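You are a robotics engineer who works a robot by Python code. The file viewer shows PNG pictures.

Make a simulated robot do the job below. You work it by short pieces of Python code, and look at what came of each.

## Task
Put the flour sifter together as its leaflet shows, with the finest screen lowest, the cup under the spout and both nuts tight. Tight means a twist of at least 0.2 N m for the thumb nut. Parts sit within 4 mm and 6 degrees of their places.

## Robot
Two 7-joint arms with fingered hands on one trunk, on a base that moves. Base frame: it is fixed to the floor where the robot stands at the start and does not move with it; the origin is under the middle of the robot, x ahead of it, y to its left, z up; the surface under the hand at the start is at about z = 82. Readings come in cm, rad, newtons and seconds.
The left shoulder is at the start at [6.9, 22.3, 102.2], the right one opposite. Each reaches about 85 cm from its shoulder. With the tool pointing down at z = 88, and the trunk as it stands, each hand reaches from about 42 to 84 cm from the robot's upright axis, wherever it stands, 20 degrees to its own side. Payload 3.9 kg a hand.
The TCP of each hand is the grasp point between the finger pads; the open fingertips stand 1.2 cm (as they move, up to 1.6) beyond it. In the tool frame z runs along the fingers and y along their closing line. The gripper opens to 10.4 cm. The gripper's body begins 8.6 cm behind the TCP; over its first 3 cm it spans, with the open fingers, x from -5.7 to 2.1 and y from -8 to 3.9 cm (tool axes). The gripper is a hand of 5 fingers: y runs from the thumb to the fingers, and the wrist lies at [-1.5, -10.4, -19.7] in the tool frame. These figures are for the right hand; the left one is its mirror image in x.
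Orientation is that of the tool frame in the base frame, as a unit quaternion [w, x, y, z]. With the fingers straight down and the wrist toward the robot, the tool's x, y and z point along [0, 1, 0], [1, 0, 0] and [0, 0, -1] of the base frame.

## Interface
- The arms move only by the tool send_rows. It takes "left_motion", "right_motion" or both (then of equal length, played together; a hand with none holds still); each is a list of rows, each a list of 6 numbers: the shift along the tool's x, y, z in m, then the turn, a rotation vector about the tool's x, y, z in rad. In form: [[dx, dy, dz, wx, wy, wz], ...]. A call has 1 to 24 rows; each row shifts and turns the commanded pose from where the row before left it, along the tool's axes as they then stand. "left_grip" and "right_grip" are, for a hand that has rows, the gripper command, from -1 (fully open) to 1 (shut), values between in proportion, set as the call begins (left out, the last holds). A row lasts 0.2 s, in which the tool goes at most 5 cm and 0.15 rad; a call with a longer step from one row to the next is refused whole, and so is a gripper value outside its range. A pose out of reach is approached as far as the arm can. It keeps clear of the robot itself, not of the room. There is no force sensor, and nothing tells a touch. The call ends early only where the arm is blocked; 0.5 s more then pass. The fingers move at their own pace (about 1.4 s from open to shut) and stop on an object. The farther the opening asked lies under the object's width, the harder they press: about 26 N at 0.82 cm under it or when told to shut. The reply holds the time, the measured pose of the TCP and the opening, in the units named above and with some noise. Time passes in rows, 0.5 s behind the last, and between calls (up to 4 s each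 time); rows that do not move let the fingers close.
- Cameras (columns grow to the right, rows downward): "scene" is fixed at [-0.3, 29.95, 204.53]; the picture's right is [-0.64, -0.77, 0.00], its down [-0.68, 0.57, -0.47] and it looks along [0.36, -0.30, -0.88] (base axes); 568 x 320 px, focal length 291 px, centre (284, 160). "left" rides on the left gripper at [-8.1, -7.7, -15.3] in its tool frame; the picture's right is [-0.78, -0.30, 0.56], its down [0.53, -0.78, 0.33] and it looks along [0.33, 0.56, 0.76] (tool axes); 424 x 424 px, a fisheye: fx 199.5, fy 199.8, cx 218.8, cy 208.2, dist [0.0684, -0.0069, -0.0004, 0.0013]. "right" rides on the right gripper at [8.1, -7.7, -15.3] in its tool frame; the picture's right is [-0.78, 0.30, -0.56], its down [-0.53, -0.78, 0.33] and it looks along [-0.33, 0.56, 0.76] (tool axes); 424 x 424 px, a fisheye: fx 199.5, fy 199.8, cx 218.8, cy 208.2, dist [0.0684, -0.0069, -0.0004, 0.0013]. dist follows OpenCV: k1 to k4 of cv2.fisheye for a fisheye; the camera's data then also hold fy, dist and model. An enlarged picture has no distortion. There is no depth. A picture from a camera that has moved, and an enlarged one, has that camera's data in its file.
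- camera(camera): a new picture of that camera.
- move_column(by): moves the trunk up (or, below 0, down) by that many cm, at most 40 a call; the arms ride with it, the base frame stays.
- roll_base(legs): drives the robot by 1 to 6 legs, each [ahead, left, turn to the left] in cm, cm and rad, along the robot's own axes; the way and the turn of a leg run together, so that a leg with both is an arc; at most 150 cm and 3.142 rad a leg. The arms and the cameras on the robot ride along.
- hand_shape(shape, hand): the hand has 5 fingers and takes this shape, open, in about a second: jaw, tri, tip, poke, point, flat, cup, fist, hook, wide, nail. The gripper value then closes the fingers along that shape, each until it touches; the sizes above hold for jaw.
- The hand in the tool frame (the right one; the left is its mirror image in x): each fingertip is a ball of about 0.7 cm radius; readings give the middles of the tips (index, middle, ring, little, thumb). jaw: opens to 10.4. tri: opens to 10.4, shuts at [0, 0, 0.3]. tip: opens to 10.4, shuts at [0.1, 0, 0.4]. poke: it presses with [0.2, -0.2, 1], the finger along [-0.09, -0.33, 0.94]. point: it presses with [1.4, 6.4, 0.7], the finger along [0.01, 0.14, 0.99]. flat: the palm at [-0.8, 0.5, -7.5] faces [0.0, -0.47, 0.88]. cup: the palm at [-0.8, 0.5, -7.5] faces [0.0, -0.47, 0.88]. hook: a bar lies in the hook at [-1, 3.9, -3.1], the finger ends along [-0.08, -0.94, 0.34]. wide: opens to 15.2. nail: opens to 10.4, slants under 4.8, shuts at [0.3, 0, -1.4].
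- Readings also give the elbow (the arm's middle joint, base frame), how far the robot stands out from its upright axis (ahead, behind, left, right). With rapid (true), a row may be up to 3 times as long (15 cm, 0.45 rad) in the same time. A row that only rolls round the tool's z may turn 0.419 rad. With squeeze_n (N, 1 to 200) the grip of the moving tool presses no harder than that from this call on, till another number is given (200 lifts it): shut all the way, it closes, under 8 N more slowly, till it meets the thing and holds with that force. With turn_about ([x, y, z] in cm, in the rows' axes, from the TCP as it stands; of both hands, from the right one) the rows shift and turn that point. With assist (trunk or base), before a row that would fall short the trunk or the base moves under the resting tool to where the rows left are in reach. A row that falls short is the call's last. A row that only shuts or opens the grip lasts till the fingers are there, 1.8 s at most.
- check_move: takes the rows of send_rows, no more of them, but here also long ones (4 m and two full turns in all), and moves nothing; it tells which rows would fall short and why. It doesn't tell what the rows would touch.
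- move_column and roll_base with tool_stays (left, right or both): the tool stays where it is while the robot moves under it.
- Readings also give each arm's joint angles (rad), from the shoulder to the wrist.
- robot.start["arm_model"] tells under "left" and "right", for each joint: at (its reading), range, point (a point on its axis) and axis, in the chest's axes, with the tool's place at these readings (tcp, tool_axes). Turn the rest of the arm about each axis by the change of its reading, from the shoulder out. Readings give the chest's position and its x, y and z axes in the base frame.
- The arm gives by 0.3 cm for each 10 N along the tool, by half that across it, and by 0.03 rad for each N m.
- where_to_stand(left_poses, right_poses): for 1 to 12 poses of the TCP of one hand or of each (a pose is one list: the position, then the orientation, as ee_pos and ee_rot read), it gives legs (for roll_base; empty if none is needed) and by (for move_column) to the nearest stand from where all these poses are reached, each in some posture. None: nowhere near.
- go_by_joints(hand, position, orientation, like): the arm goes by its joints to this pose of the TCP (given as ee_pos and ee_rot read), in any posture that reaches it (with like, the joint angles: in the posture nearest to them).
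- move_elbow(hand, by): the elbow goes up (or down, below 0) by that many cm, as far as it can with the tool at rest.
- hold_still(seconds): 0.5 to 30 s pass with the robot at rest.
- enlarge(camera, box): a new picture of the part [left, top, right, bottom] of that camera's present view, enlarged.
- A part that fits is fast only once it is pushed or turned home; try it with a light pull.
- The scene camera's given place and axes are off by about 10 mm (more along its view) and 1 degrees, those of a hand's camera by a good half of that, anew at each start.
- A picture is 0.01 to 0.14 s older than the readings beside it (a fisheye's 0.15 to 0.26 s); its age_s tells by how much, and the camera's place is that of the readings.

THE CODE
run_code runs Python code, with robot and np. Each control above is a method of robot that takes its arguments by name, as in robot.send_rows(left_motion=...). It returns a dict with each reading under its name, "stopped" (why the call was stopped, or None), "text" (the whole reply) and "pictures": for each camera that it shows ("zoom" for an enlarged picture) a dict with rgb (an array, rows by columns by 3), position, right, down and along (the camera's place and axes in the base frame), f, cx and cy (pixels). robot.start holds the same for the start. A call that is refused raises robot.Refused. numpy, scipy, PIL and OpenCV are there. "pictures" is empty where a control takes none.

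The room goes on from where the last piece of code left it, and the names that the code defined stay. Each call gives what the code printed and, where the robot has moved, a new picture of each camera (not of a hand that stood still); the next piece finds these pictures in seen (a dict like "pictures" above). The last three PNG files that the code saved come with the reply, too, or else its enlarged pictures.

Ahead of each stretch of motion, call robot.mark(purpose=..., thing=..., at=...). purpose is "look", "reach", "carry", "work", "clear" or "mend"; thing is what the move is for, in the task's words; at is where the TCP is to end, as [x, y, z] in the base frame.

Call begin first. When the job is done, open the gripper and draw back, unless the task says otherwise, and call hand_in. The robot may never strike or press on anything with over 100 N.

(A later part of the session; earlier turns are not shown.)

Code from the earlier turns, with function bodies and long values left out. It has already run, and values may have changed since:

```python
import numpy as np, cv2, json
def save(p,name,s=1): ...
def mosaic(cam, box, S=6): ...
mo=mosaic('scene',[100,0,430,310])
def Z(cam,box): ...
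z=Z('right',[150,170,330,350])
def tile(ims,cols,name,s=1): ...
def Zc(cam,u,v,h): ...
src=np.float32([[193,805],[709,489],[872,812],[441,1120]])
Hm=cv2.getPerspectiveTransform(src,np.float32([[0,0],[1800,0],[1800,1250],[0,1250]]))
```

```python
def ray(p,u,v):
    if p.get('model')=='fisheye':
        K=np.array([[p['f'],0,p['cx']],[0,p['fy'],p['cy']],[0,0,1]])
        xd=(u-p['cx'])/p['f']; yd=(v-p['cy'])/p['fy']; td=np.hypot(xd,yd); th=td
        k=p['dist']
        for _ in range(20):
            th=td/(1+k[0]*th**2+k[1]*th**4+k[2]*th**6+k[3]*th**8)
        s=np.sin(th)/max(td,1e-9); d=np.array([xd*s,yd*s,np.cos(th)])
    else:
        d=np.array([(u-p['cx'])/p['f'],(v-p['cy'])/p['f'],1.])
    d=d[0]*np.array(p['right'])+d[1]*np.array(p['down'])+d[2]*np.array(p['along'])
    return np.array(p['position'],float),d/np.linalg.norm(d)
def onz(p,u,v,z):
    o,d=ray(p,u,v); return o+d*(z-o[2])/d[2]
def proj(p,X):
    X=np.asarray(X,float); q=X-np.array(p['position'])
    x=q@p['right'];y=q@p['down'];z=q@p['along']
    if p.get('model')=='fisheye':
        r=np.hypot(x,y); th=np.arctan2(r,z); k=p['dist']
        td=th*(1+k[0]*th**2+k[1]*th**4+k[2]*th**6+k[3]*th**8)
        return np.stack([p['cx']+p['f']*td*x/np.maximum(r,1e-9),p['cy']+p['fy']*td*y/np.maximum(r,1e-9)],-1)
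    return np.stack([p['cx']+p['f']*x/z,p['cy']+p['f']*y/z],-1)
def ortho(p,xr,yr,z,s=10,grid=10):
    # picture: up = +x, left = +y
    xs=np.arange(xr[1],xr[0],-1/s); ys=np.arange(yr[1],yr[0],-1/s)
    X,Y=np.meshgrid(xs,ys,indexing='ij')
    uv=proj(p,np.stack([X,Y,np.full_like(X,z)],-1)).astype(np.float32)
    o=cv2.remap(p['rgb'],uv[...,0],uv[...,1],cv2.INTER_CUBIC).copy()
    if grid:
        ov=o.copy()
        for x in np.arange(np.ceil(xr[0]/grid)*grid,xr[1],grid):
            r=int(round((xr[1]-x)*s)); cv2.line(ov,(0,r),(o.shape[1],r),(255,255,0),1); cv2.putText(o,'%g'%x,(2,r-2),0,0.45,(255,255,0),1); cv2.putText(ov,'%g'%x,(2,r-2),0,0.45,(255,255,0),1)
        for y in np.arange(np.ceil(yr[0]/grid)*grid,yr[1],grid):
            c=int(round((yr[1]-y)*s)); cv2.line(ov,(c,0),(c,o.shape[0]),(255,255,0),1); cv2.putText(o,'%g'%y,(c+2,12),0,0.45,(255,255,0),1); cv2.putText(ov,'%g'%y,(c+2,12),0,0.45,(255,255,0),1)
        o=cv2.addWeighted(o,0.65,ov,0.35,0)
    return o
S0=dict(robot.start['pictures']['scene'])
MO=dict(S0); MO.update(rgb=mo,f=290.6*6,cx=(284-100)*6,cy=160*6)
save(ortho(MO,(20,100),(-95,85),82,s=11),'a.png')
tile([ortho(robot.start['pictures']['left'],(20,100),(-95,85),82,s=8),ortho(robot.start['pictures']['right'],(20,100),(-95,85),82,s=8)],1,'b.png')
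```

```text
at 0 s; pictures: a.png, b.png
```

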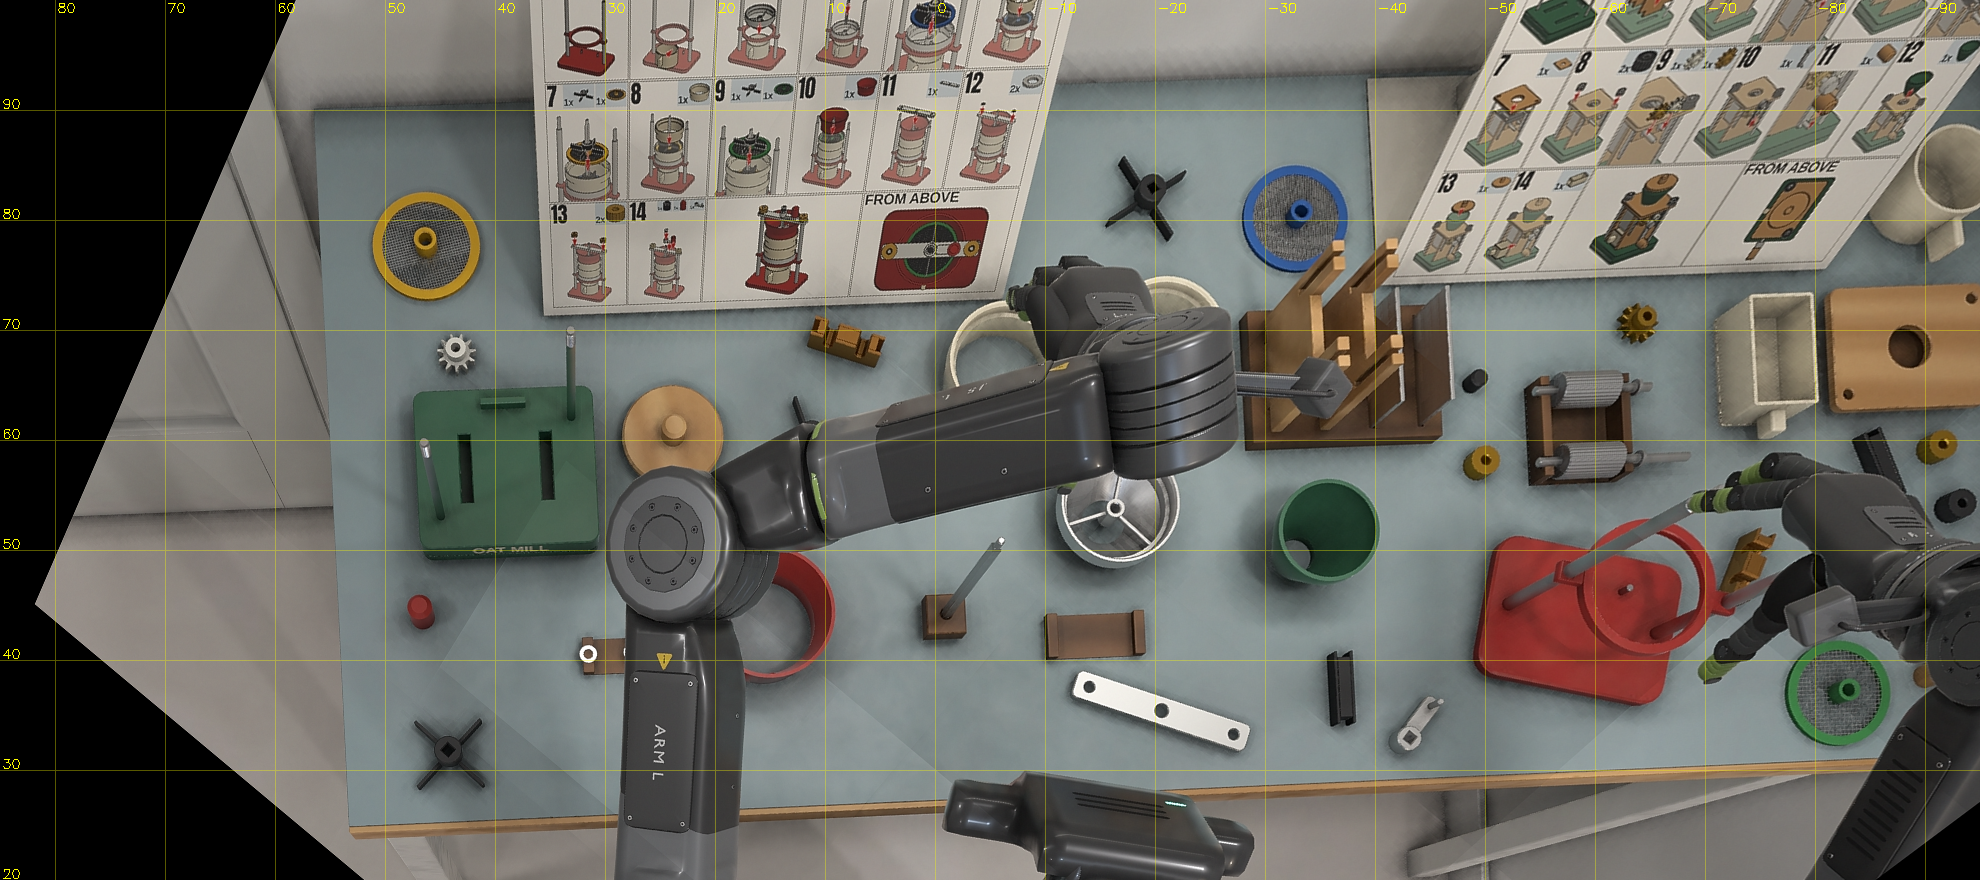

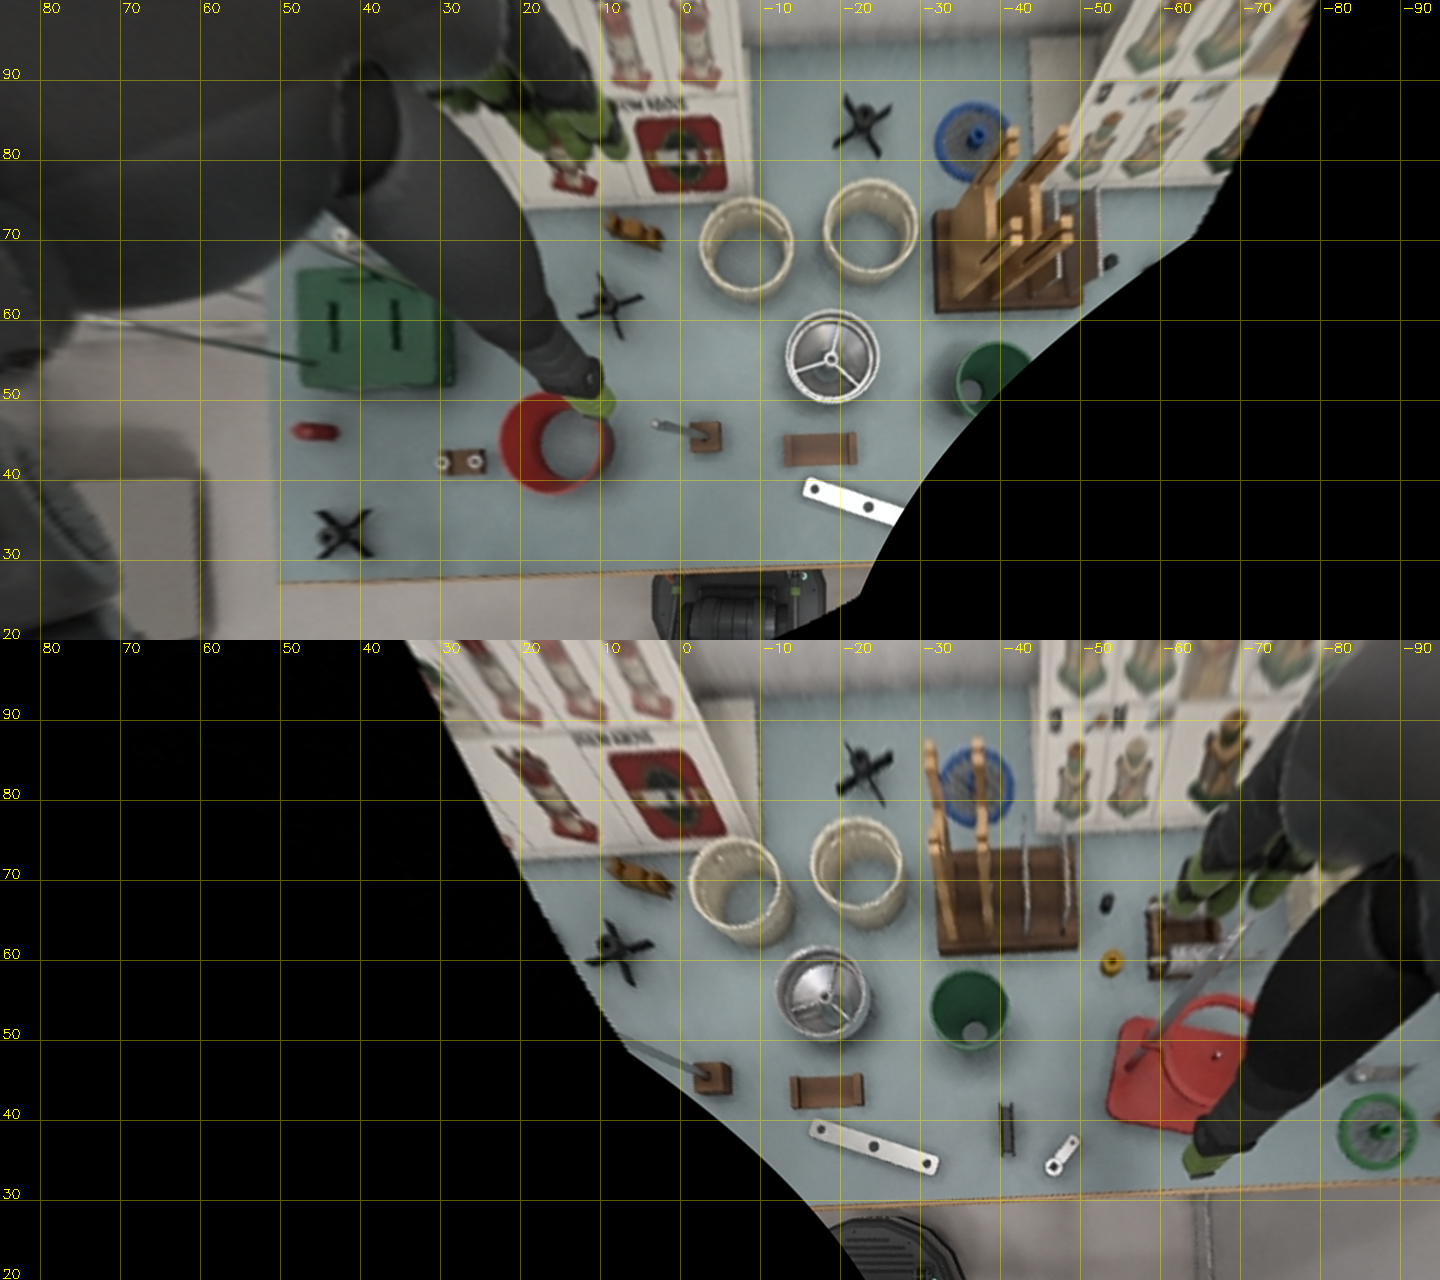

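```python
for i in range(5):
    r=robot.camera(camera='right')
    p=r['pictures']['right']
    print(r.keys() if i==0 else '', p['position'],p['along'],p['right'],r.get('right_ee_pos'),r.get('right_ee_rot'))
print(r['text'])
mo2=mosaic('scene',[330,20,568,320])
save(mo2,'a.png')
```

```text
dict_keys(['stopped', 'text', 'taken', 'pictures']) [ 28.54 -41.46 127.99] [ 0.5551 -0.3332 -0.7622] [ 0.2966 -0.7768  0.5555] None None
 [ 28.54 -41.46 127.99] [ 0.5551 -0.3332 -0.7622] [ 0.2966 -0.7768  0.5555] None None
 [ 28.54 -41.46 127.99] [ 0.5551 -0.3332 -0.7622] [ 0.2966 -0.7768  0.5555] None None
 [ 28.54 -41.46 127.99] [ 0.5551 -0.3332 -0.7622] [ 0.2966 -0.7768  0.5555] None None
 [ 28.54 -41.46 127.99] [ 0.5551 -0.3332 -0.7622] [ 0.2966 -0.7768  0.5555] None None
taken
at 0 s; pictures: a.png
```

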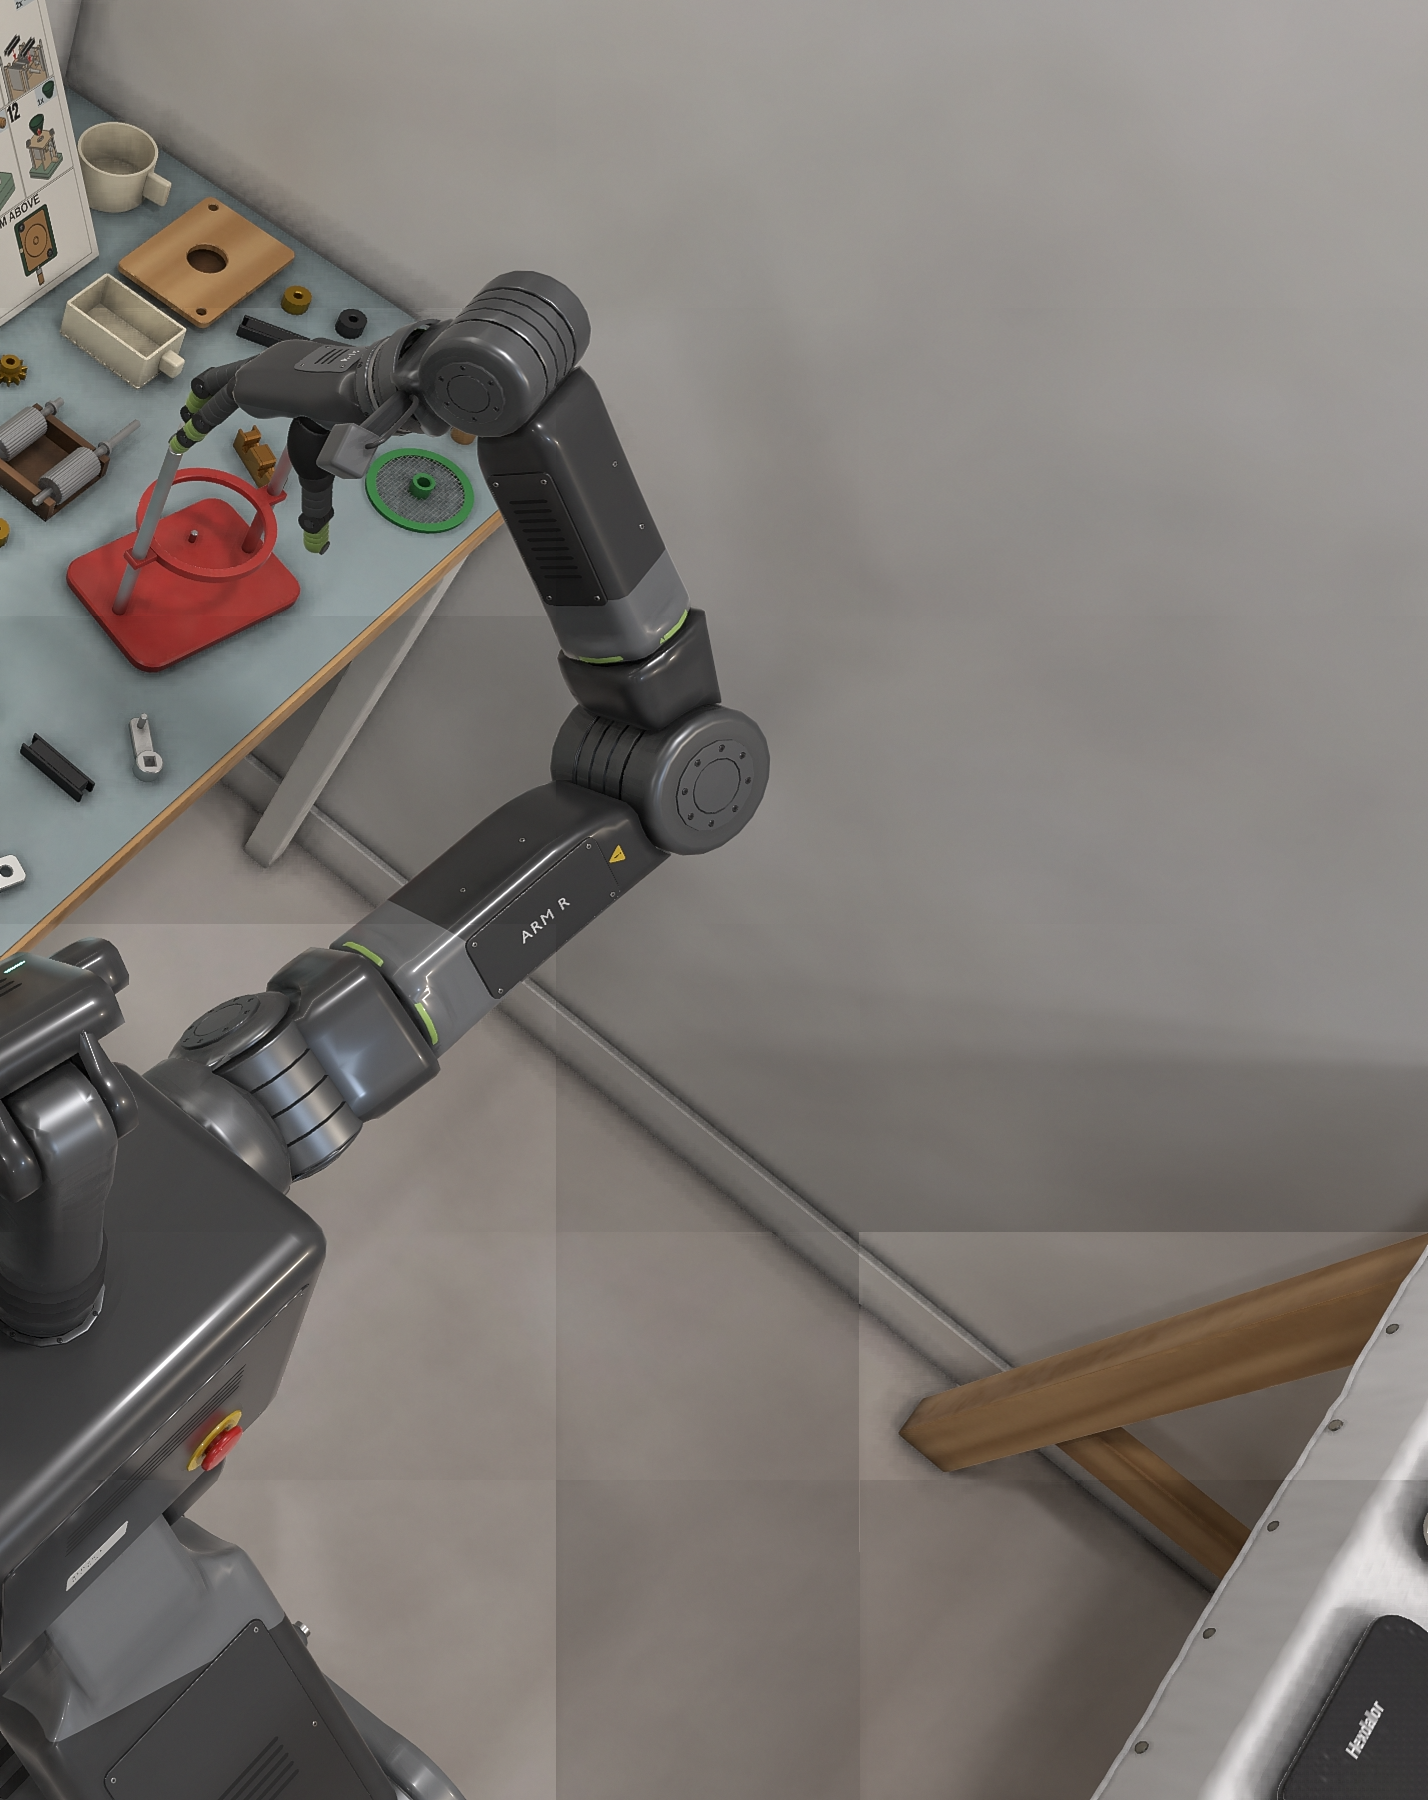

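```python
import time, pickle
from scipy.spatial.transform import Rotation as Rot
from scipy.optimize import least_squares
def tiles(cam,box=(0,0,424,424),w=64,step=56):
    T=[]
    for y in np.arange(box[1],box[3]-w+step,step):
        for x in np.arange(box[0],box[2]-w+step,step):
            x=min(x,424-w); y=min(y,424-w)
            if np.hypot(x+w/2-218.8,y+w/2-208.2)>215: continue
            try: T.append(Z(cam,[x,y,x+w,y+w]))
            except robot.Refused as e: print(x,y,e)
    return T
t=time.time()
TL0=tiles('left',(60,0,424,424)); TR0=tiles('right',(0,0,370,370))
print(time.time()-t,len(TL0),len(TR0),[round(z['f']) for z in TL0])
def sample(T,P):
    # colour of 3D points P (h,w,3) from a list of tiles
    out=np.zeros(P.shape[:2]+(3,),np.uint8); best=np.full(P.shape[:2],-1e9)
    for z in T:
        q=(P-z['position'])@z['along']
        uv=proj(z,P).astype(np.float32); h,w=z['rgb'].shape[:2]
        m=np.minimum(np.minimum(uv[...,0],w-1-uv[...,0]),np.minimum(uv[...,1],h-1-uv[...,1]))
        ok=(m>0)&(q>0)
        if not ok.any(): continue
        sc=np.where(ok,np.minimum(m,12)*1000+z['f'],-1e9)
        im=cv2.remap(z['rgb'],uv[...,0],uv[...,1],cv2.INTER_CUBIC)
        k=ok&(sc>best); out[k]=im[k]; best[k]=sc[k]
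    return out
def vcam(T,X,r,n=600,up=(0,0,1)):
    # virtual pinhole looking at X, half width r cm there
    o=np.array(T[0]['position'],float); a=np.asarray(X,float)-o; D=np.linalg.norm(a); a/=D
    rt=np.cross(a,up); rt/=np.linalg.norm(rt); dn=np.cross(a,rt); f=n/2*D/r
    u,v=np.meshgrid(np.arange(n),np.arange(n))
    P=o+D*(a+((u-n/2)/f)[...,None]*rt+((v-n/2)/f)[...,None]*dn)
    return dict(position=o,right=rt,down=dn,along=a,f=f,cx=n/2,cy=n/2,rgb=sample(T,P))
tile([vcam(TL0,(55.5,-18.5,84),8),vcam(TR0,(55.5,-18.5,84),8),vcam(TL0,(45,-3.5,90),11),vcam(TR0,(45,-3.5,90),11),vcam(TL0,(70,-23,84),8),vcam(TR0,(70,-23,84),8),vcam(TL0,(61.5,8.5,83),6),vcam(TL0,(82,-36,83),7),vcam(TR0,(45,-60,92),16)],3,'a.png')
```

```text
65.88696193695068 48 43 [504, 612, 565, 242, 628, 808, 928, 878, 734, 493, 265, 787, 1065, 1180, 1141, 942, 642, 533, 899, 1160, 1291, 1251, 1050, 751, 635, 825, 1099, 1231, 1197, 980, 679, 567, 678, 895, 1013, 962, 820, 540, 248, 270, 593, 707, 658, 525, 464, 568, 524, 244]
at 0 s; pictures: a.png
```

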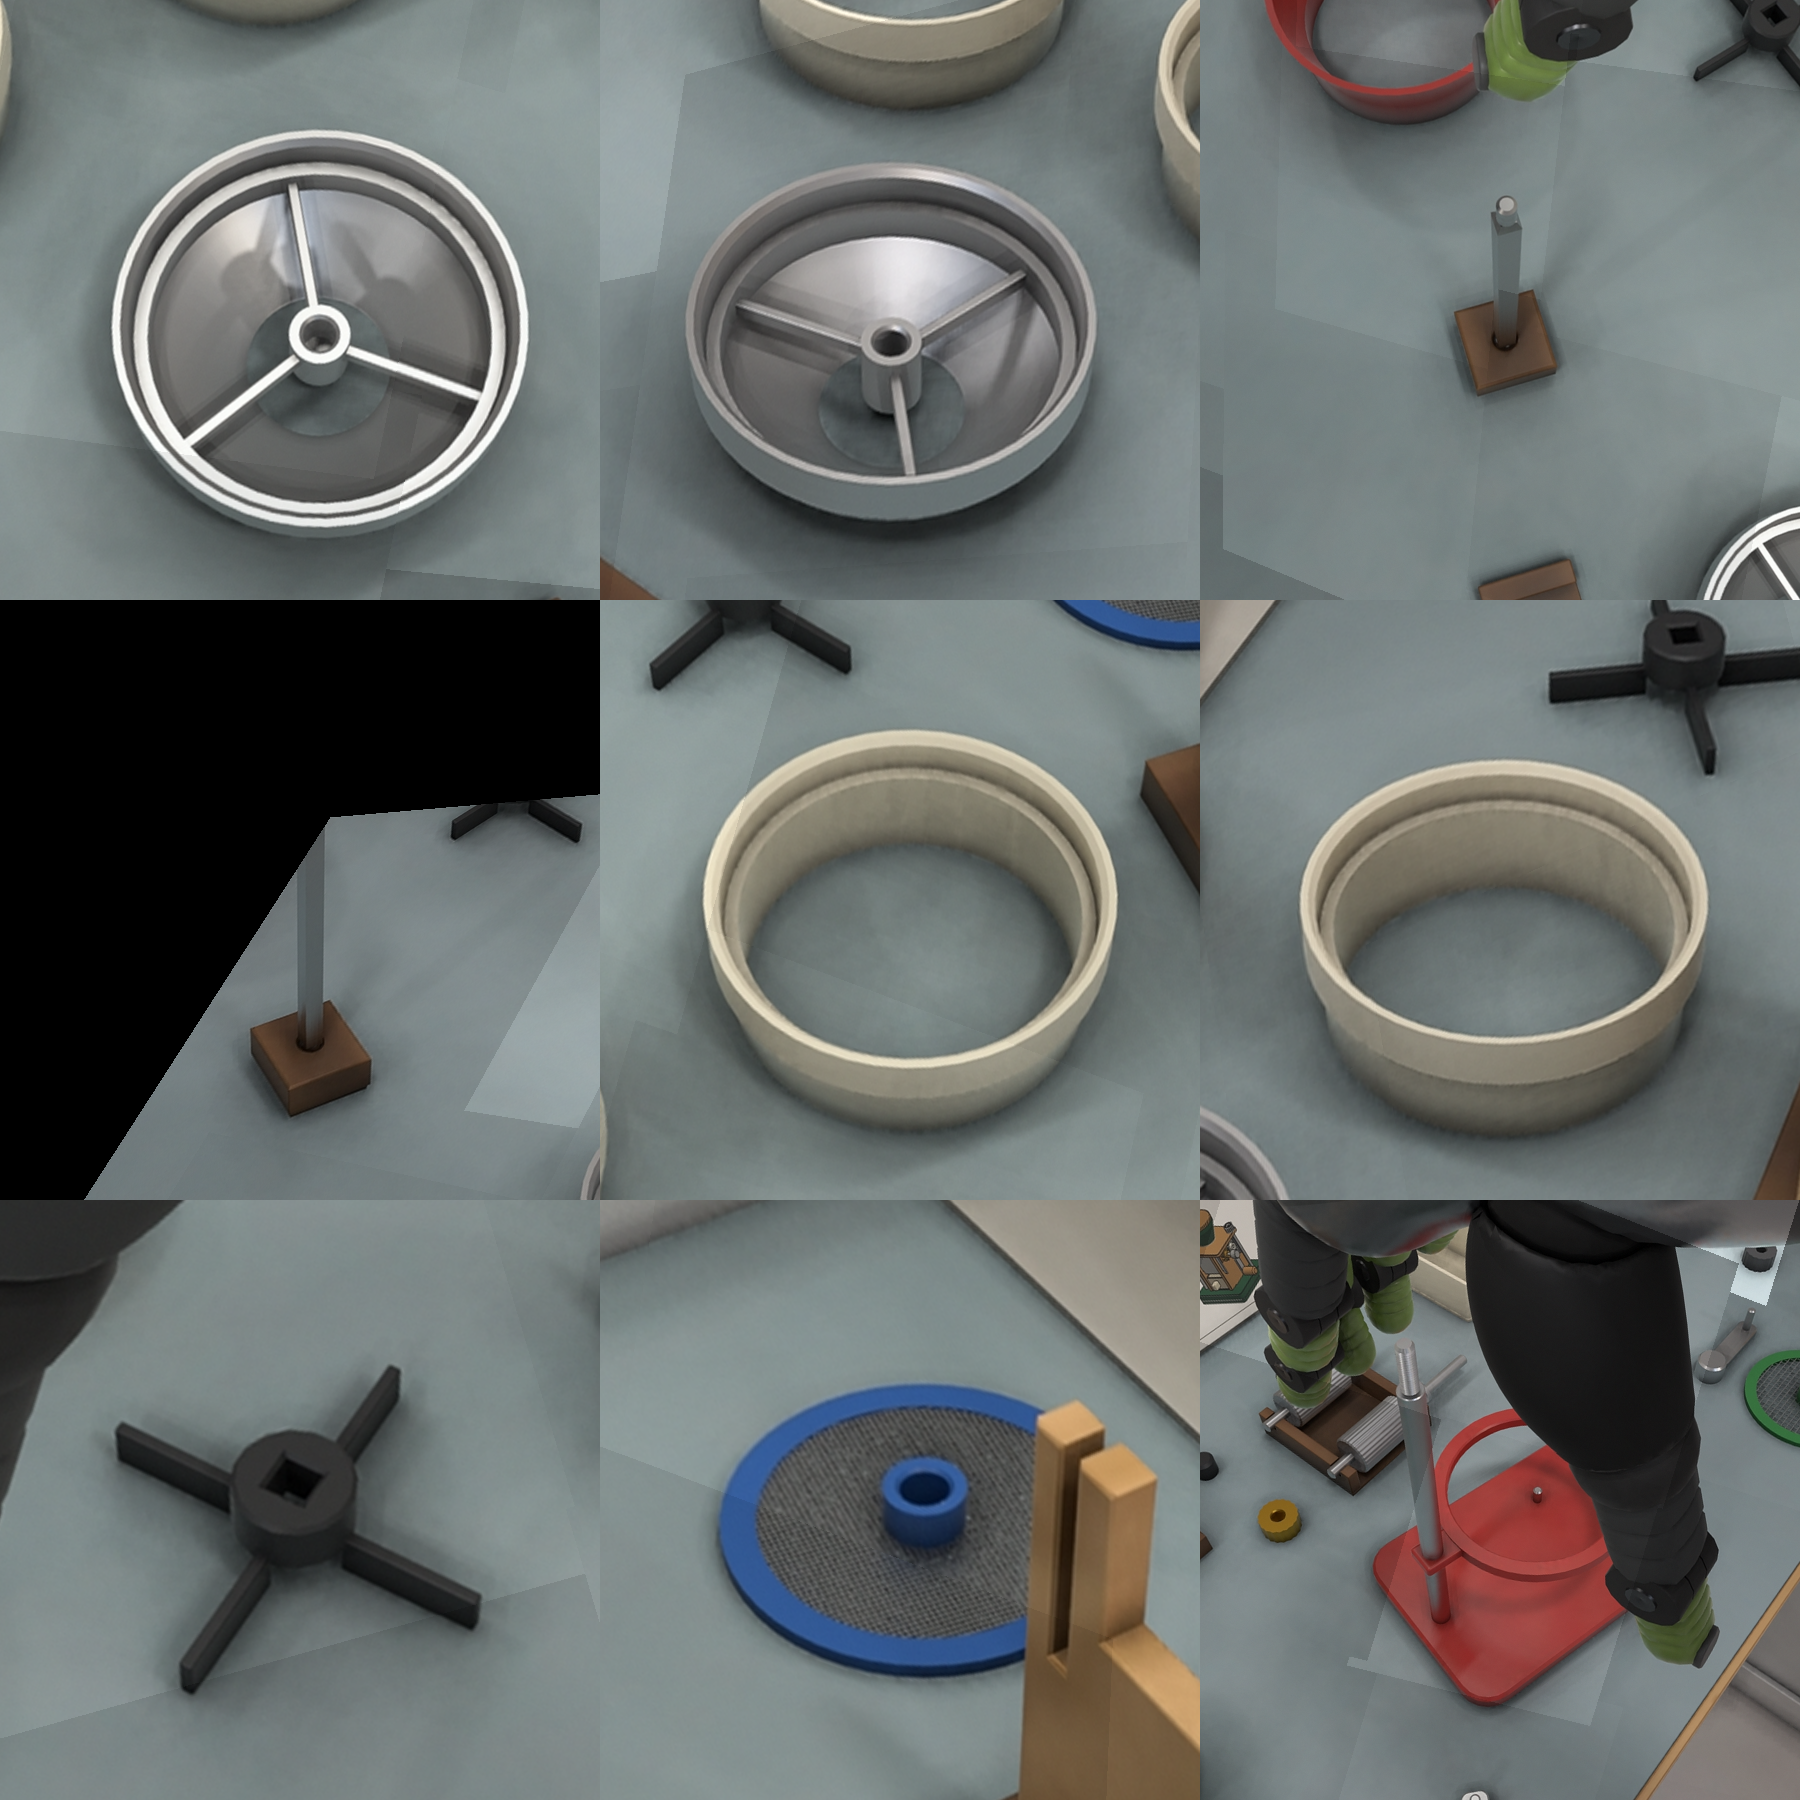

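```python
CAL={'left':np.zeros(6),'right':np.zeros(6),'scene':np.zeros(6)}
def Rof(p):
    R=np.stack([p['right'],p['down'],p['along']],1).astype(float)
    U,_,Vt=np.linalg.svd(R); return U@Vt
class View:
    def __init__(s,cam,T,name='',st=None):
        s.cam=cam; s.T=T; s.name=name; s.p0=np.array(T[0]['position'],float); s.R0=Rof(T[0]); s.st=st; s.d=np.zeros(6)
    def pose(s,c=None,d=None):
        c=CAL[s.cam] if c is None else c; d=s.d if d is None else d
        R=Rot.from_rotvec(d[3:]).as_matrix()@s.R0
        return s.p0+d[:3]+R@c[:3], R@Rot.from_rotvec(c[3:]).as_matrix()
    def tiles(s):
        p,R=s.pose(); o=[]
        for z in s.T:
            z=dict(z); z.update(position=p,right=R[:,0],down=R[:,1],along=R[:,2]); o.append(z)
        return o
    def dirc(s,X):
        p,R=s.pose(); d=(np.asarray(X,float)-p)@R; return d/np.linalg.norm(d,axis=-1,keepdims=True)
MO2=dict(S0); MO2.update(rgb=mo2,f=290.6*6,cx=(284-330)*6,cy=(160-20)*6)
VS=View('scene',[MO,MO2],'s0'); VL0=View('left',TL0,'l0'); VR0=View('right',TR0,'r0')
def plane_img(V,O,A,B,s):
    na=int(np.linalg.norm(A)*s); nb=int(np.linalg.norm(B)*s)
    a,b=np.meshgrid(np.arange(na)/na,np.arange(nb)/nb)
    P=np.array(O,float)+a[...,None]*np.array(A,float)+b[...,None]*np.array(B,float)
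    return sample(V.tiles(),P),P
def tri(rays):
    A=np.zeros((3,3));b=np.zeros(3)
    for o,d in rays:
        M=np.eye(3)-np.outer(d,d); A+=M; b+=M@o
    X=np.linalg.solve(A,b); return X,[float(np.linalg.norm(np.cross(X-o,d))) for o,d in rays]
# leaflet corners (sifter): from left cam raw picture and scene
L=robot.start['pictures']['left']; Rr=robot.start['pictures']['right']
print(tri([ray(L,186,84),ray(MO,709,489)]), tri([ray(L,256,169),ray(MO,872,812),ray(Rr,102,85)]))
print(tri([ray(Rr,251,71),ray(MO,1061,271)]),tri([ray(Rr,332,152),ray(MO,1412,59)]))
print(onz(MO,441,1120,82),onz(MO,1178,585,82),onz(MO,1479,375,82))
ims=[plane_img(V,(95,55,82),(0,-160,0),(-70,0,0),12)[0] for V in (VS,VL0,VR0)]
tile(ims[1:],1,'a.png')
```

```text
(array([ 89.56411607,  -7.6868215 , 107.03362678]), [1.4749490874919422, 1.4749490874919418]) (array([76.50493921, -7.89097913, 80.57470642]), [2.1722570758408803, 2.7089720694420194, 0.5379357390620554])
(array([ 91.35742744, -43.07574099, 106.59632084]), [1.627328609020767, 1.6273286090207728]) (array([ 88.93698631, -80.55531699, 108.92817843]), [1.1613928783939054, 1.161392878393894])
[71.38697539 35.56200487 82.        ] [ 74.63878809 -41.43557154  82.        ] [ 75.54002149 -80.88168663  82.        ]
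at 0 s; pictures: a.png
```

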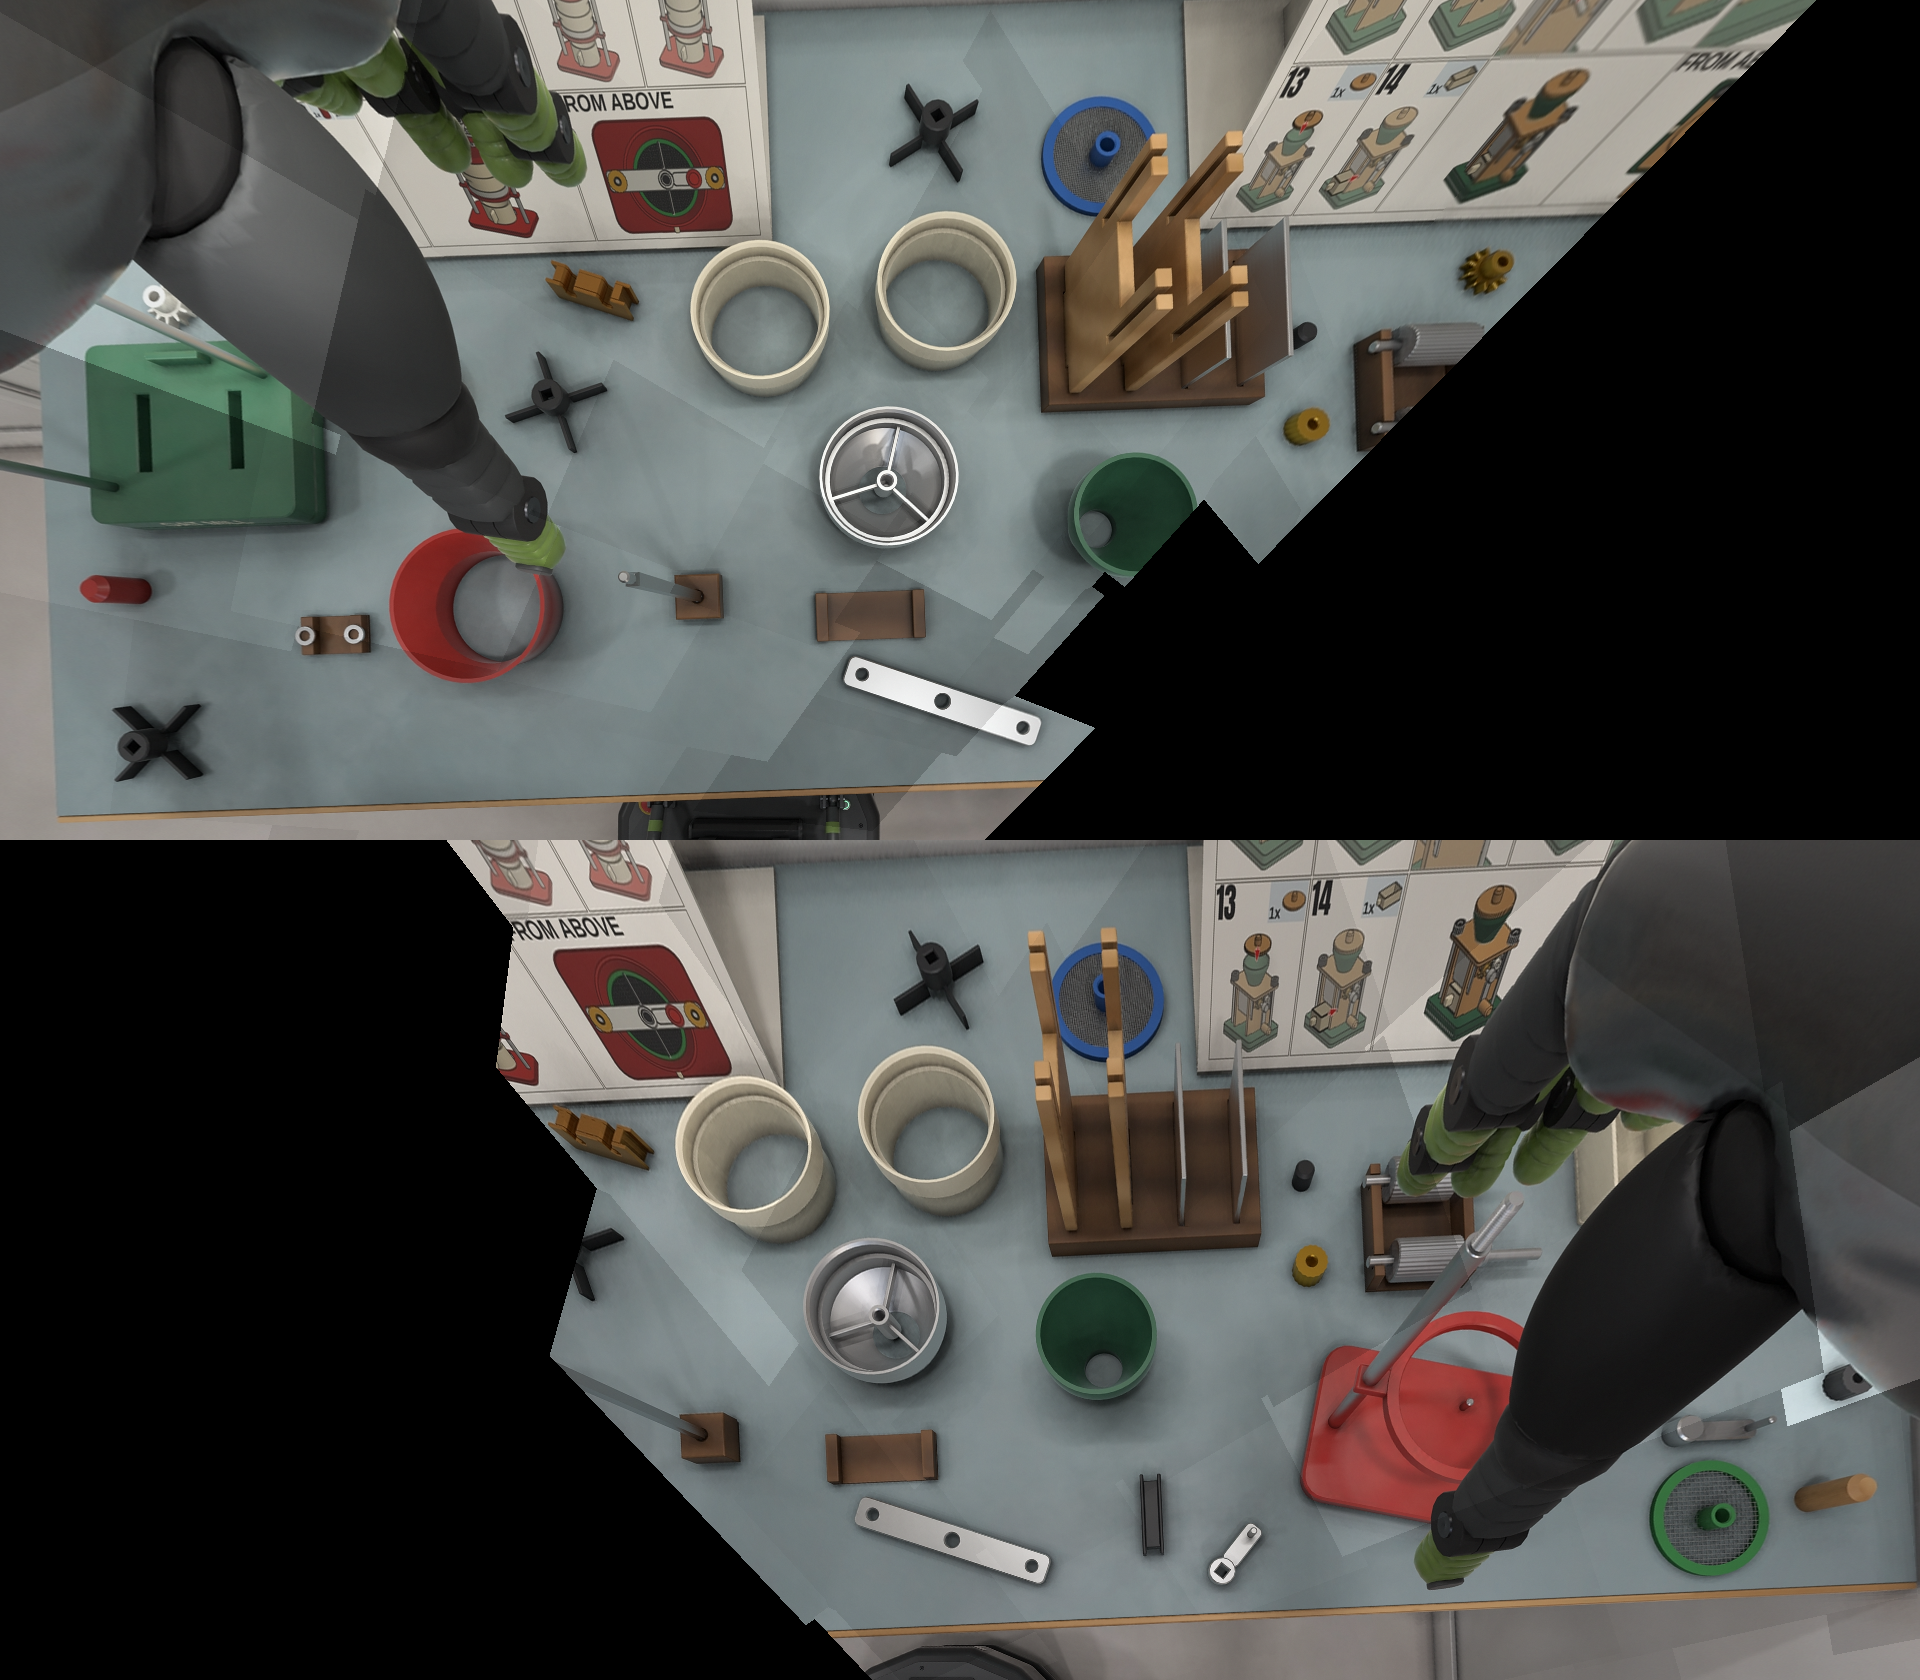

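```python
sift=cv2.SIFT_create(contrastThreshold=0.02)
PL={'leaf1':dict(O=(87.5,35,108),A=(1.2,-44,0),B=(-14,-0.4,-26),s=22),
    'leaf2':dict(O=(89.5,-42,108),A=(1.2,-42,0),B=(-14,-0.4,-26),s=22),
    'table':dict(O=(95,55,82.5),A=(0,-160,0),B=(-70,0,0),s=14)}
def feats(V,pl):
    im,P=plane_img(V,**PL[pl]); g=cv2.cvtColor(im,cv2.COLOR_RGB2GRAY)
    m=cv2.erode((g>0).astype(np.uint8),np.ones((9,9),np.uint8))
    k,d=sift.detectAndCompute(g,m)
    return dict(g=g,P=P,pt=np.array([q.pt for q in k]).reshape(-1,2),d=d,im=im)
def P_at(F,pt):
    P=F['P']; return P[0,0]+pt[...,0:1]*(P[0,1]-P[0,0])+pt[...,1:2]*(P[1,0]-P[0,0])
def match(Va,Vb,pl,maxd=6):
    Fa,Fb=feats(Va,pl),feats(Vb,pl)
    if Fa['d'] is None or Fb['d'] is None or len(Fb['d'])<2: return []
    ms=cv2.BFMatcher().knnMatch(Fa['d'],Fb['d'],k=2); out=[]; seen_=set()
    for m,n in ms:
        if m.distance<0.75*n.distance:
            a,b=Fa['pt'][m.queryIdx],Fb['pt'][m.trainIdx]
            if tuple(a) in seen_: continue
            seen_.add(tuple(a))
            Xa,Xb=P_at(Fa,a),P_at(Fb,b)
            if np.linalg.norm(Xa-Xb)<maxd: out.append((Va,Va.dirc(Xa),Vb,Vb.dirc(Xb),pl))
    return out
MATCH=[]
for Va,Vb in ((VS,VL0),(VS,VR0),(VL0,VR0)):
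    for pl in PL:
        m=match(Va,Vb,pl); print(Va.name,Vb.name,pl,len(m)); MATCH+=m
def mres(M):
    # group by view pair -> signed miss angle, and points
    G={}
    for i,m in enumerate(M): G.setdefault((id(m[0]),id(m[2])),[]).append(i)
    res=np.zeros(len(M)); X=np.zeros((len(M),3)); 
    for idx in G.values():
        Va,Vb=M[idx[0]][0],M[idx[0]][2]; pa,Ra=Va.pose(); pb,Rb=Vb.pose()
        da=np.array([M[i][1] for i in idx])@Ra.T; db=np.array([M[i][3] for i in idx])@Rb.T
        n=np.cross(da,db); nn=np.linalg.norm(n,axis=1); b=pb-pa
        ta=np.einsum('ij,ij->i',np.cross(b,db),n)/nn**2; tb=np.einsum('ij,ij->i',np.cross(b,da),n)/nn**2
        res[idx]=(n@b)/nn; X[idx]=(pa+ta[:,None]*da+pb+tb[:,None]*db)/2
    return res,X
PLN={'leaf1':np.array([73.,0.53,0.03]),'leaf2':np.array([73.,0.53,0.03])}  # x = a + b*(z-82) - c*y
def planeres(M,X):
    r=np.zeros(len(M))
    for k,(a,b,c) in PLN.items():
        i=np.array([m[4]==k for m in M]); r[i]=(X[i,0]-(a+b*(X[i,2]-82)-c*X[i,1]))*0.88
    return r
def bundle(M,views=(),extra=None,sp=0.05,sr=0.001,scale=0.04):
    cams=['left','right','scene']
    def setx(x):
        for i,c in enumerate(cams): CAL[c]=x[6*i:6*i+6].copy()
        PLN['leaf1']=x[18:21].copy(); PLN['leaf2']=x[21:24].copy()
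        for i,v in enumerate(views): v.d=x[24+6*i:30+6*i].copy()
    def f(x):
        setx(x); r,X=mres(M); pr=planeres(M,X)
        rob=lambda e:np.sign(e)*np.sqrt(np.log1p(e**2))
        o=[rob(r/scale),rob(pr/(2*scale))]
        for c in cams:
            s=(1.0,0.0175) if c=='scene' else (0.5,0.009)
            o.append(CAL[c]/np.array([s[0]]*3+[s[1]]*3))
        for v in views: o.append(v.d/np.array([sp]*3+[sr]*3))
        if extra: o.append(extra())
        return np.concatenate(o)
    x0=np.concatenate([CAL[c] for c in cams]+[PLN['leaf1'],PLN['leaf2']]+[v.d for v in views])
    s=least_squares(f,x0,x_scale='jac',max_nfev=60); setx(s.x)
    r,X=mres(M); print('median miss',np.median(abs(r)),'inl',np.mean(abs(r)<0.1))
    cov=np.linalg.pinv(s.jac.T@s.jac); sd=np.sqrt(np.diag(cov))
    for i,c in enumerate(cams): print(c,np.round(CAL[c][:3],3),np.round(np.degrees(CAL[c][3:]),3),'sd',np.round(sd[6*i:6*i+3],3),np.round(np.degrees(sd[6*i+3:6*i+6]),3))
    return r,X
for sc in (1.0,0.2,0.04): r,X=bundle(MATCH,scale=sc)
print(PLN)
i=np.array([m[4]=='table' for m in MATCH])&(abs(r)<0.08); print(np.round(X[i],2))
```

```text
s0 l0 leaf1 457
s0 l0 leaf2 579
s0 l0 table 132
s0 r0 leaf1 373
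s0 r0 leaf2 703
s0 r0 table 75
l0 r0 leaf1 408
l0 r0 leaf2 480
l0 r0 table 124
median miss 0.024417791399122524 inl 0.8964274992494746
left [ 0.446  0.162 -0.338] [ 0.161 -0.466 -0.339] sd [0.371 0.367 0.379] [0.36  0.339 0.319]
right [-0.231 -0.538 -0.585] [ 0.281 -0.224  0.274] sd [0.389 0.397 0.368] [0.353 0.335 0.331]
scene [-0.191 -0.945  2.544] [0.961 0.82  0.026] sd [0.687 0.682 0.909] [0.325 0.325 0.349]
median miss 0.011388016370061425 inl 0.9012308616031222
left [ 0.482 -0.008 -0.676] [ 0.02  -0.421 -0.326] sd [0.346 0.347 0.368] [0.323 0.3   0.309]
right [-0.587 -0.832 -0.787] [ 0.285 -0.048  0.365] sd [0.363 0.374 0.36 ] [0.301 0.303 0.329]
scene [ 0.489 -1.05   4.174] [1.085 0.677 0.053] sd [0.584 0.588 0.891] [0.303 0.297 0.331]
median miss 0.010258800592392198 inl 0.9021314920444311
left [ 0.704 -0.014 -1.943] [ 0.339 -0.541 -0.407] sd [0.343 0.344 0.365] [0.323 0.303 0.313]
right [-1.427 -2.038 -1.576] [0.502 0.217 0.525] sd [0.359 0.369 0.357] [0.302 0.306 0.331]
scene [ 2.1   -2.036 10.953] [1.394 0.537 0.219] sd [0.556 0.561 0.868] [0.306 0.301 0.331]
{'leaf1': array([6.55945693e+01, 5.60062777e-01, 4.24382110e-02]), 'leaf2': array([6.56335677e+01, 5.58512047e-01, 4.22975372e-02])}
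[[ 64.15  33.79  88.99]
 [ 33.16  33.8   88.35]
 [ 67.44   5.4   89.51]
 [ 73.37  -2.04  95.88]
 [ 73.17  -2.21  95.55]
 [ 70.06  -3.9   89.74]
 [ 70.15  -4.15  89.83]
 [ 70.09  -4.4   89.73]
 [ 72.89  -3.18  95.3 ]
 [ 73.31  -3.14  95.65]
 [ 71.8   -4.53  92.61]
 [ 71.55  -4.98  92.28]
 [ 73.46  -4.13  95.89]
 [ 73.41  -4.92  95.72]
 [ 73.24  -5.31  95.37]
 [ 71.38  -6.55  92.01]
 [ 71.46  -7.2   92.27]
 [ 74.08  -6.27  96.98]
 [ 74.58  -6.95  97.19]
 [ 38.13 -16.7   88.56]
 [ 39.28 -17.09  88.53]
 [ 38.49 -17.55  88.58]
 [ 51.45 -19.7   90.18]
 [ 44.39 -21.04  88.73]
 [ 41.37 -21.42  88.6 ]
 [ 37.14 -21.54  88.67]
 [ 50.39 -21.96  90.33]
 [ 49.82 -22.22  90.24]
 [ 77.19 -24.6   88.99]
 [ 77.38 -27.99  88.08]
 [ 33.85 -29.69  88.41]
 [ 75.13 -30.55  88.65]
 [ 68.33 -30.34  89.4 ]
 [ 77.1  -34.31  88.83]
 [ 75.78 -35.17  89.4 ]
 [ 65.84 -32.47  96.15]
 [ 62.1  -33.26  95.51]
 [ 59.95 -32.58  97.89]
 [ 59.52 -32.25  98.88]
 [ 58.61 -33.01  99.05]
 [ 66.85 -35.76  94.69]
 [ 67.43 -36.16  94.65]
 [ 59.29 -40.36  89.26]
 [ 61.63 -36.75  96.05]
 [ 59.36 -40.48  93.37]
 [ 72.21 -43.53  90.41]
 [ 72.44 -44.36  91.22]
 [ 72.23 -45.08  90.18]
 [ 72.71 -45.03  90.96]
 [ 72.87 -44.38  92.03]
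 [ 72.74 -45.2   90.93]
 [ 71.38 -46.59  88.84]
 [ 73.04 -44.51  92.15]
 [ 72.4  -45.96  90.8 ]
 [ 73.13 -45.21  92.06]
 [ 59.53 -44.28  93.23]
 [ 72.3  -46.27  90.65]
 [ 72.44 -46.09  91.2 ]
 [ 72.82 -46.03  91.53]
 [ 55.08 -48.85  87.41]
 [ 72.98 -46.61  91.25]
 [ 72.94 -47.57  90.72]
 [ 72.63 -48.72  90.89]
 [ 72.83 -49.47  90.91]
 [ 73.26 -49.26  91.32]
 [ 72.6  -49.63  90.89]
 [ 72.36 -50.1   90.3 ]
 [ 72.89 -49.55  91.15]
 [ 72.43 -50.25  90.82]
 [ 72.18 -51.26  89.82]
 [ 73.24 -50.33  91.51]
 [ 72.73 -50.87  90.77]
 [ 72.84 -50.83  91.1 ]
 [ 73.17 -50.78  91.27]
 [ 72.42 -51.98  90.55]
 [ 72.42 -52.43  90.31]
 [ 61.42 -53.74  89.85]
 [ 73.2  -53.51  90.89]
 [ 56.73 -54.19  89.94]
 [ 60.25 -55.33  89.75]
 [ 62.43 -55.15  90.14]
 [ 71.86 -58.94  88.87]
 [ 67.13 -62.06  88.02]
 [ 69.1  -61.93  88.73]
 [ 37.93 -19.23  88.75]
 [ 34.99 -30.11  88.49]
 [ 52.12 -32.7   93.46]
 [ 50.55 -34.64  97.01]
 [ 74.86 -43.06  94.79]
 [ 54.99 -48.75  87.51]
 [ 73.94 -45.96  93.53]
 [ 56.7  -49.92  87.77]
 [ 74.68 -45.92  94.75]
 [ 72.8  -49.46  91.28]
 [ 71.86 -50.52  89.75]
 [ 72.57 -50.41  90.59]
 [ 72.59 -50.83  90.63]
 [ 72.71 -50.84  90.8 ]
 [ 72.86 -50.85  91.08]
 [ 74.45 -49.28  94.15]
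 [ 73.28 -51.33  91.87]
 [ 72.71 -53.05  90.62]
 [ 73.2  -52.55  91.6 ]
 [ 73.12 -58.92  91.05]
 [ 73.58 -59.36  91.7 ]
 [ 45.8  -60.51  89.57]
 [ 45.88 -60.71  90.11]
 [ 73.3  -60.91  90.97]
 [ 73.51 -61.66  91.28]
 [ 73.36 -61.73  91.21]
 [ 73.77 -61.17  92.01]
 [ 31.22 -46.79 116.86]
 [ 38.66 -81.98  85.61]
 [ 34.63 -80.31  88.45]
 [ 37.99 -78.25  90.79]
 [ 36.69 -82.67  88.14]
 [ 39.95 -86.2   87.86]
 [ 73.07   0.48  95.3 ]
 [ 73.4   -0.33  95.91]
 [ 73.36  -0.7   95.84]
 [ 74.25  -1.55  97.52]
 [ 73.1   -0.65  95.33]
 [ 73.13  -0.92  95.65]
 [ 73.13  -0.95  95.32]
 [ 73.13  -0.95  95.32]
 [ 73.37  -1.21  95.83]
 [ 73.12  -1.26  95.33]
 [ 73.76  -1.62  95.87]
 [ 73.23  -1.86  95.45]
 [ 73.41  -2.02  95.83]
 [ 73.08  -2.06  95.44]
 [ 73.21  -2.2   95.51]
 [ 64.95  -0.26  90.09]
 [ 73.16  -2.29  95.32]
 [ 71.95  -1.36  92.56]
 [ 73.49  -2.58  95.79]
 [ 73.35  -2.59  95.55]
 [ 73.41  -2.78  95.7 ]
 [ 73.26  -2.8   95.44]
 [ 73.33  -2.91  95.61]
 [ 73.51  -3.05  95.92]
 [ 73.35  -3.13  95.62]
 [ 72.81  -3.17  95.3 ]
 [ 73.26  -4.38  95.34]
 [ 71.21  -3.42  92.06]
 [ 73.53  -4.6   95.85]
 [ 73.59  -4.74  95.92]
 [ 67.46  -5.07  96.25]
 [ 73.28  -4.95  95.83]
 [ 73.48  -4.89  95.52]
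 [ 73.29  -4.89  95.31]
 [ 73.51  -5.06  95.71]
 [ 73.36  -5.07  95.45]
 [ 73.22  -5.3   95.37]
 [ 70.02  -3.91  89.77]
 [ 70.39  -4.16  89.93]
 [ 70.11  -4.17  89.89]
 [ 71.55  -4.97  92.26]
 [ 70.12  -4.39  89.69]
 [ 74.3   -6.5   97.05]
 [ 71.89  -5.62  92.84]
 [ 74.25  -6.7   97.  ]
 [ 71.28  -5.52  91.92]
 [ 71.21  -5.91  91.64]
 [ 44.22  -6.14  89.83]
 [ 71.8   -6.55  92.61]
 [ 71.4   -6.53  91.96]
 [ 78.29 -22.59  88.8 ]
 [ 78.31 -22.99  90.23]
 [ 69.71 -24.17  90.11]
 [ 68.34 -24.66  91.42]
 [ 71.32 -27.82  89.37]
 [ 33.86 -29.71  88.4 ]
 [ 77.08 -34.61  88.48]
 [ 72.93 -45.52  91.6 ]
 [ 73.29 -45.34  91.92]
 [ 74.81 -43.07  94.86]
 [ 74.71 -43.25  94.79]
 [ 74.76 -43.03  95.13]
 [ 74.84 -42.99  95.31]
 [ 74.97 -42.98  95.45]
 [ 74.85 -43.31  95.37]
 [ 75.06 -43.22  95.62]
 [ 74.01 -45.22  93.56]
 [ 56.7  -49.86  89.08]
 [ 72.48 -49.46  90.52]
 [ 72.41 -49.69  90.54]
 [ 72.32 -50.38  90.15]
 [ 73.06 -49.06  91.51]
 [ 74.66 -45.91  94.76]
 [ 72.2  -51.12  89.54]
 [ 72.82 -49.46  91.24]
 [ 72.31 -50.64  90.35]
 [ 72.47 -50.71  90.4 ]
 [ 73.07 -51.55  91.43]
 [ 73.31 -51.34  91.84]
 [ 74.63 -49.33  94.05]
 [ 73.2  -52.55  91.58]
 [ 74.9  -49.11  94.87]
 [ 75.02 -49.3   94.92]
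 [ 75.05 -49.11  95.17]
 [ 74.93 -52.42  94.92]
 [ 73.07 -58.9   91.07]
 [ 73.75 -58.58  92.11]
 [ 73.74 -58.82  92.07]
 [ 75.04 -61.41  94.13]]
at 0 s; pictures: none, as the robot has not moved
```

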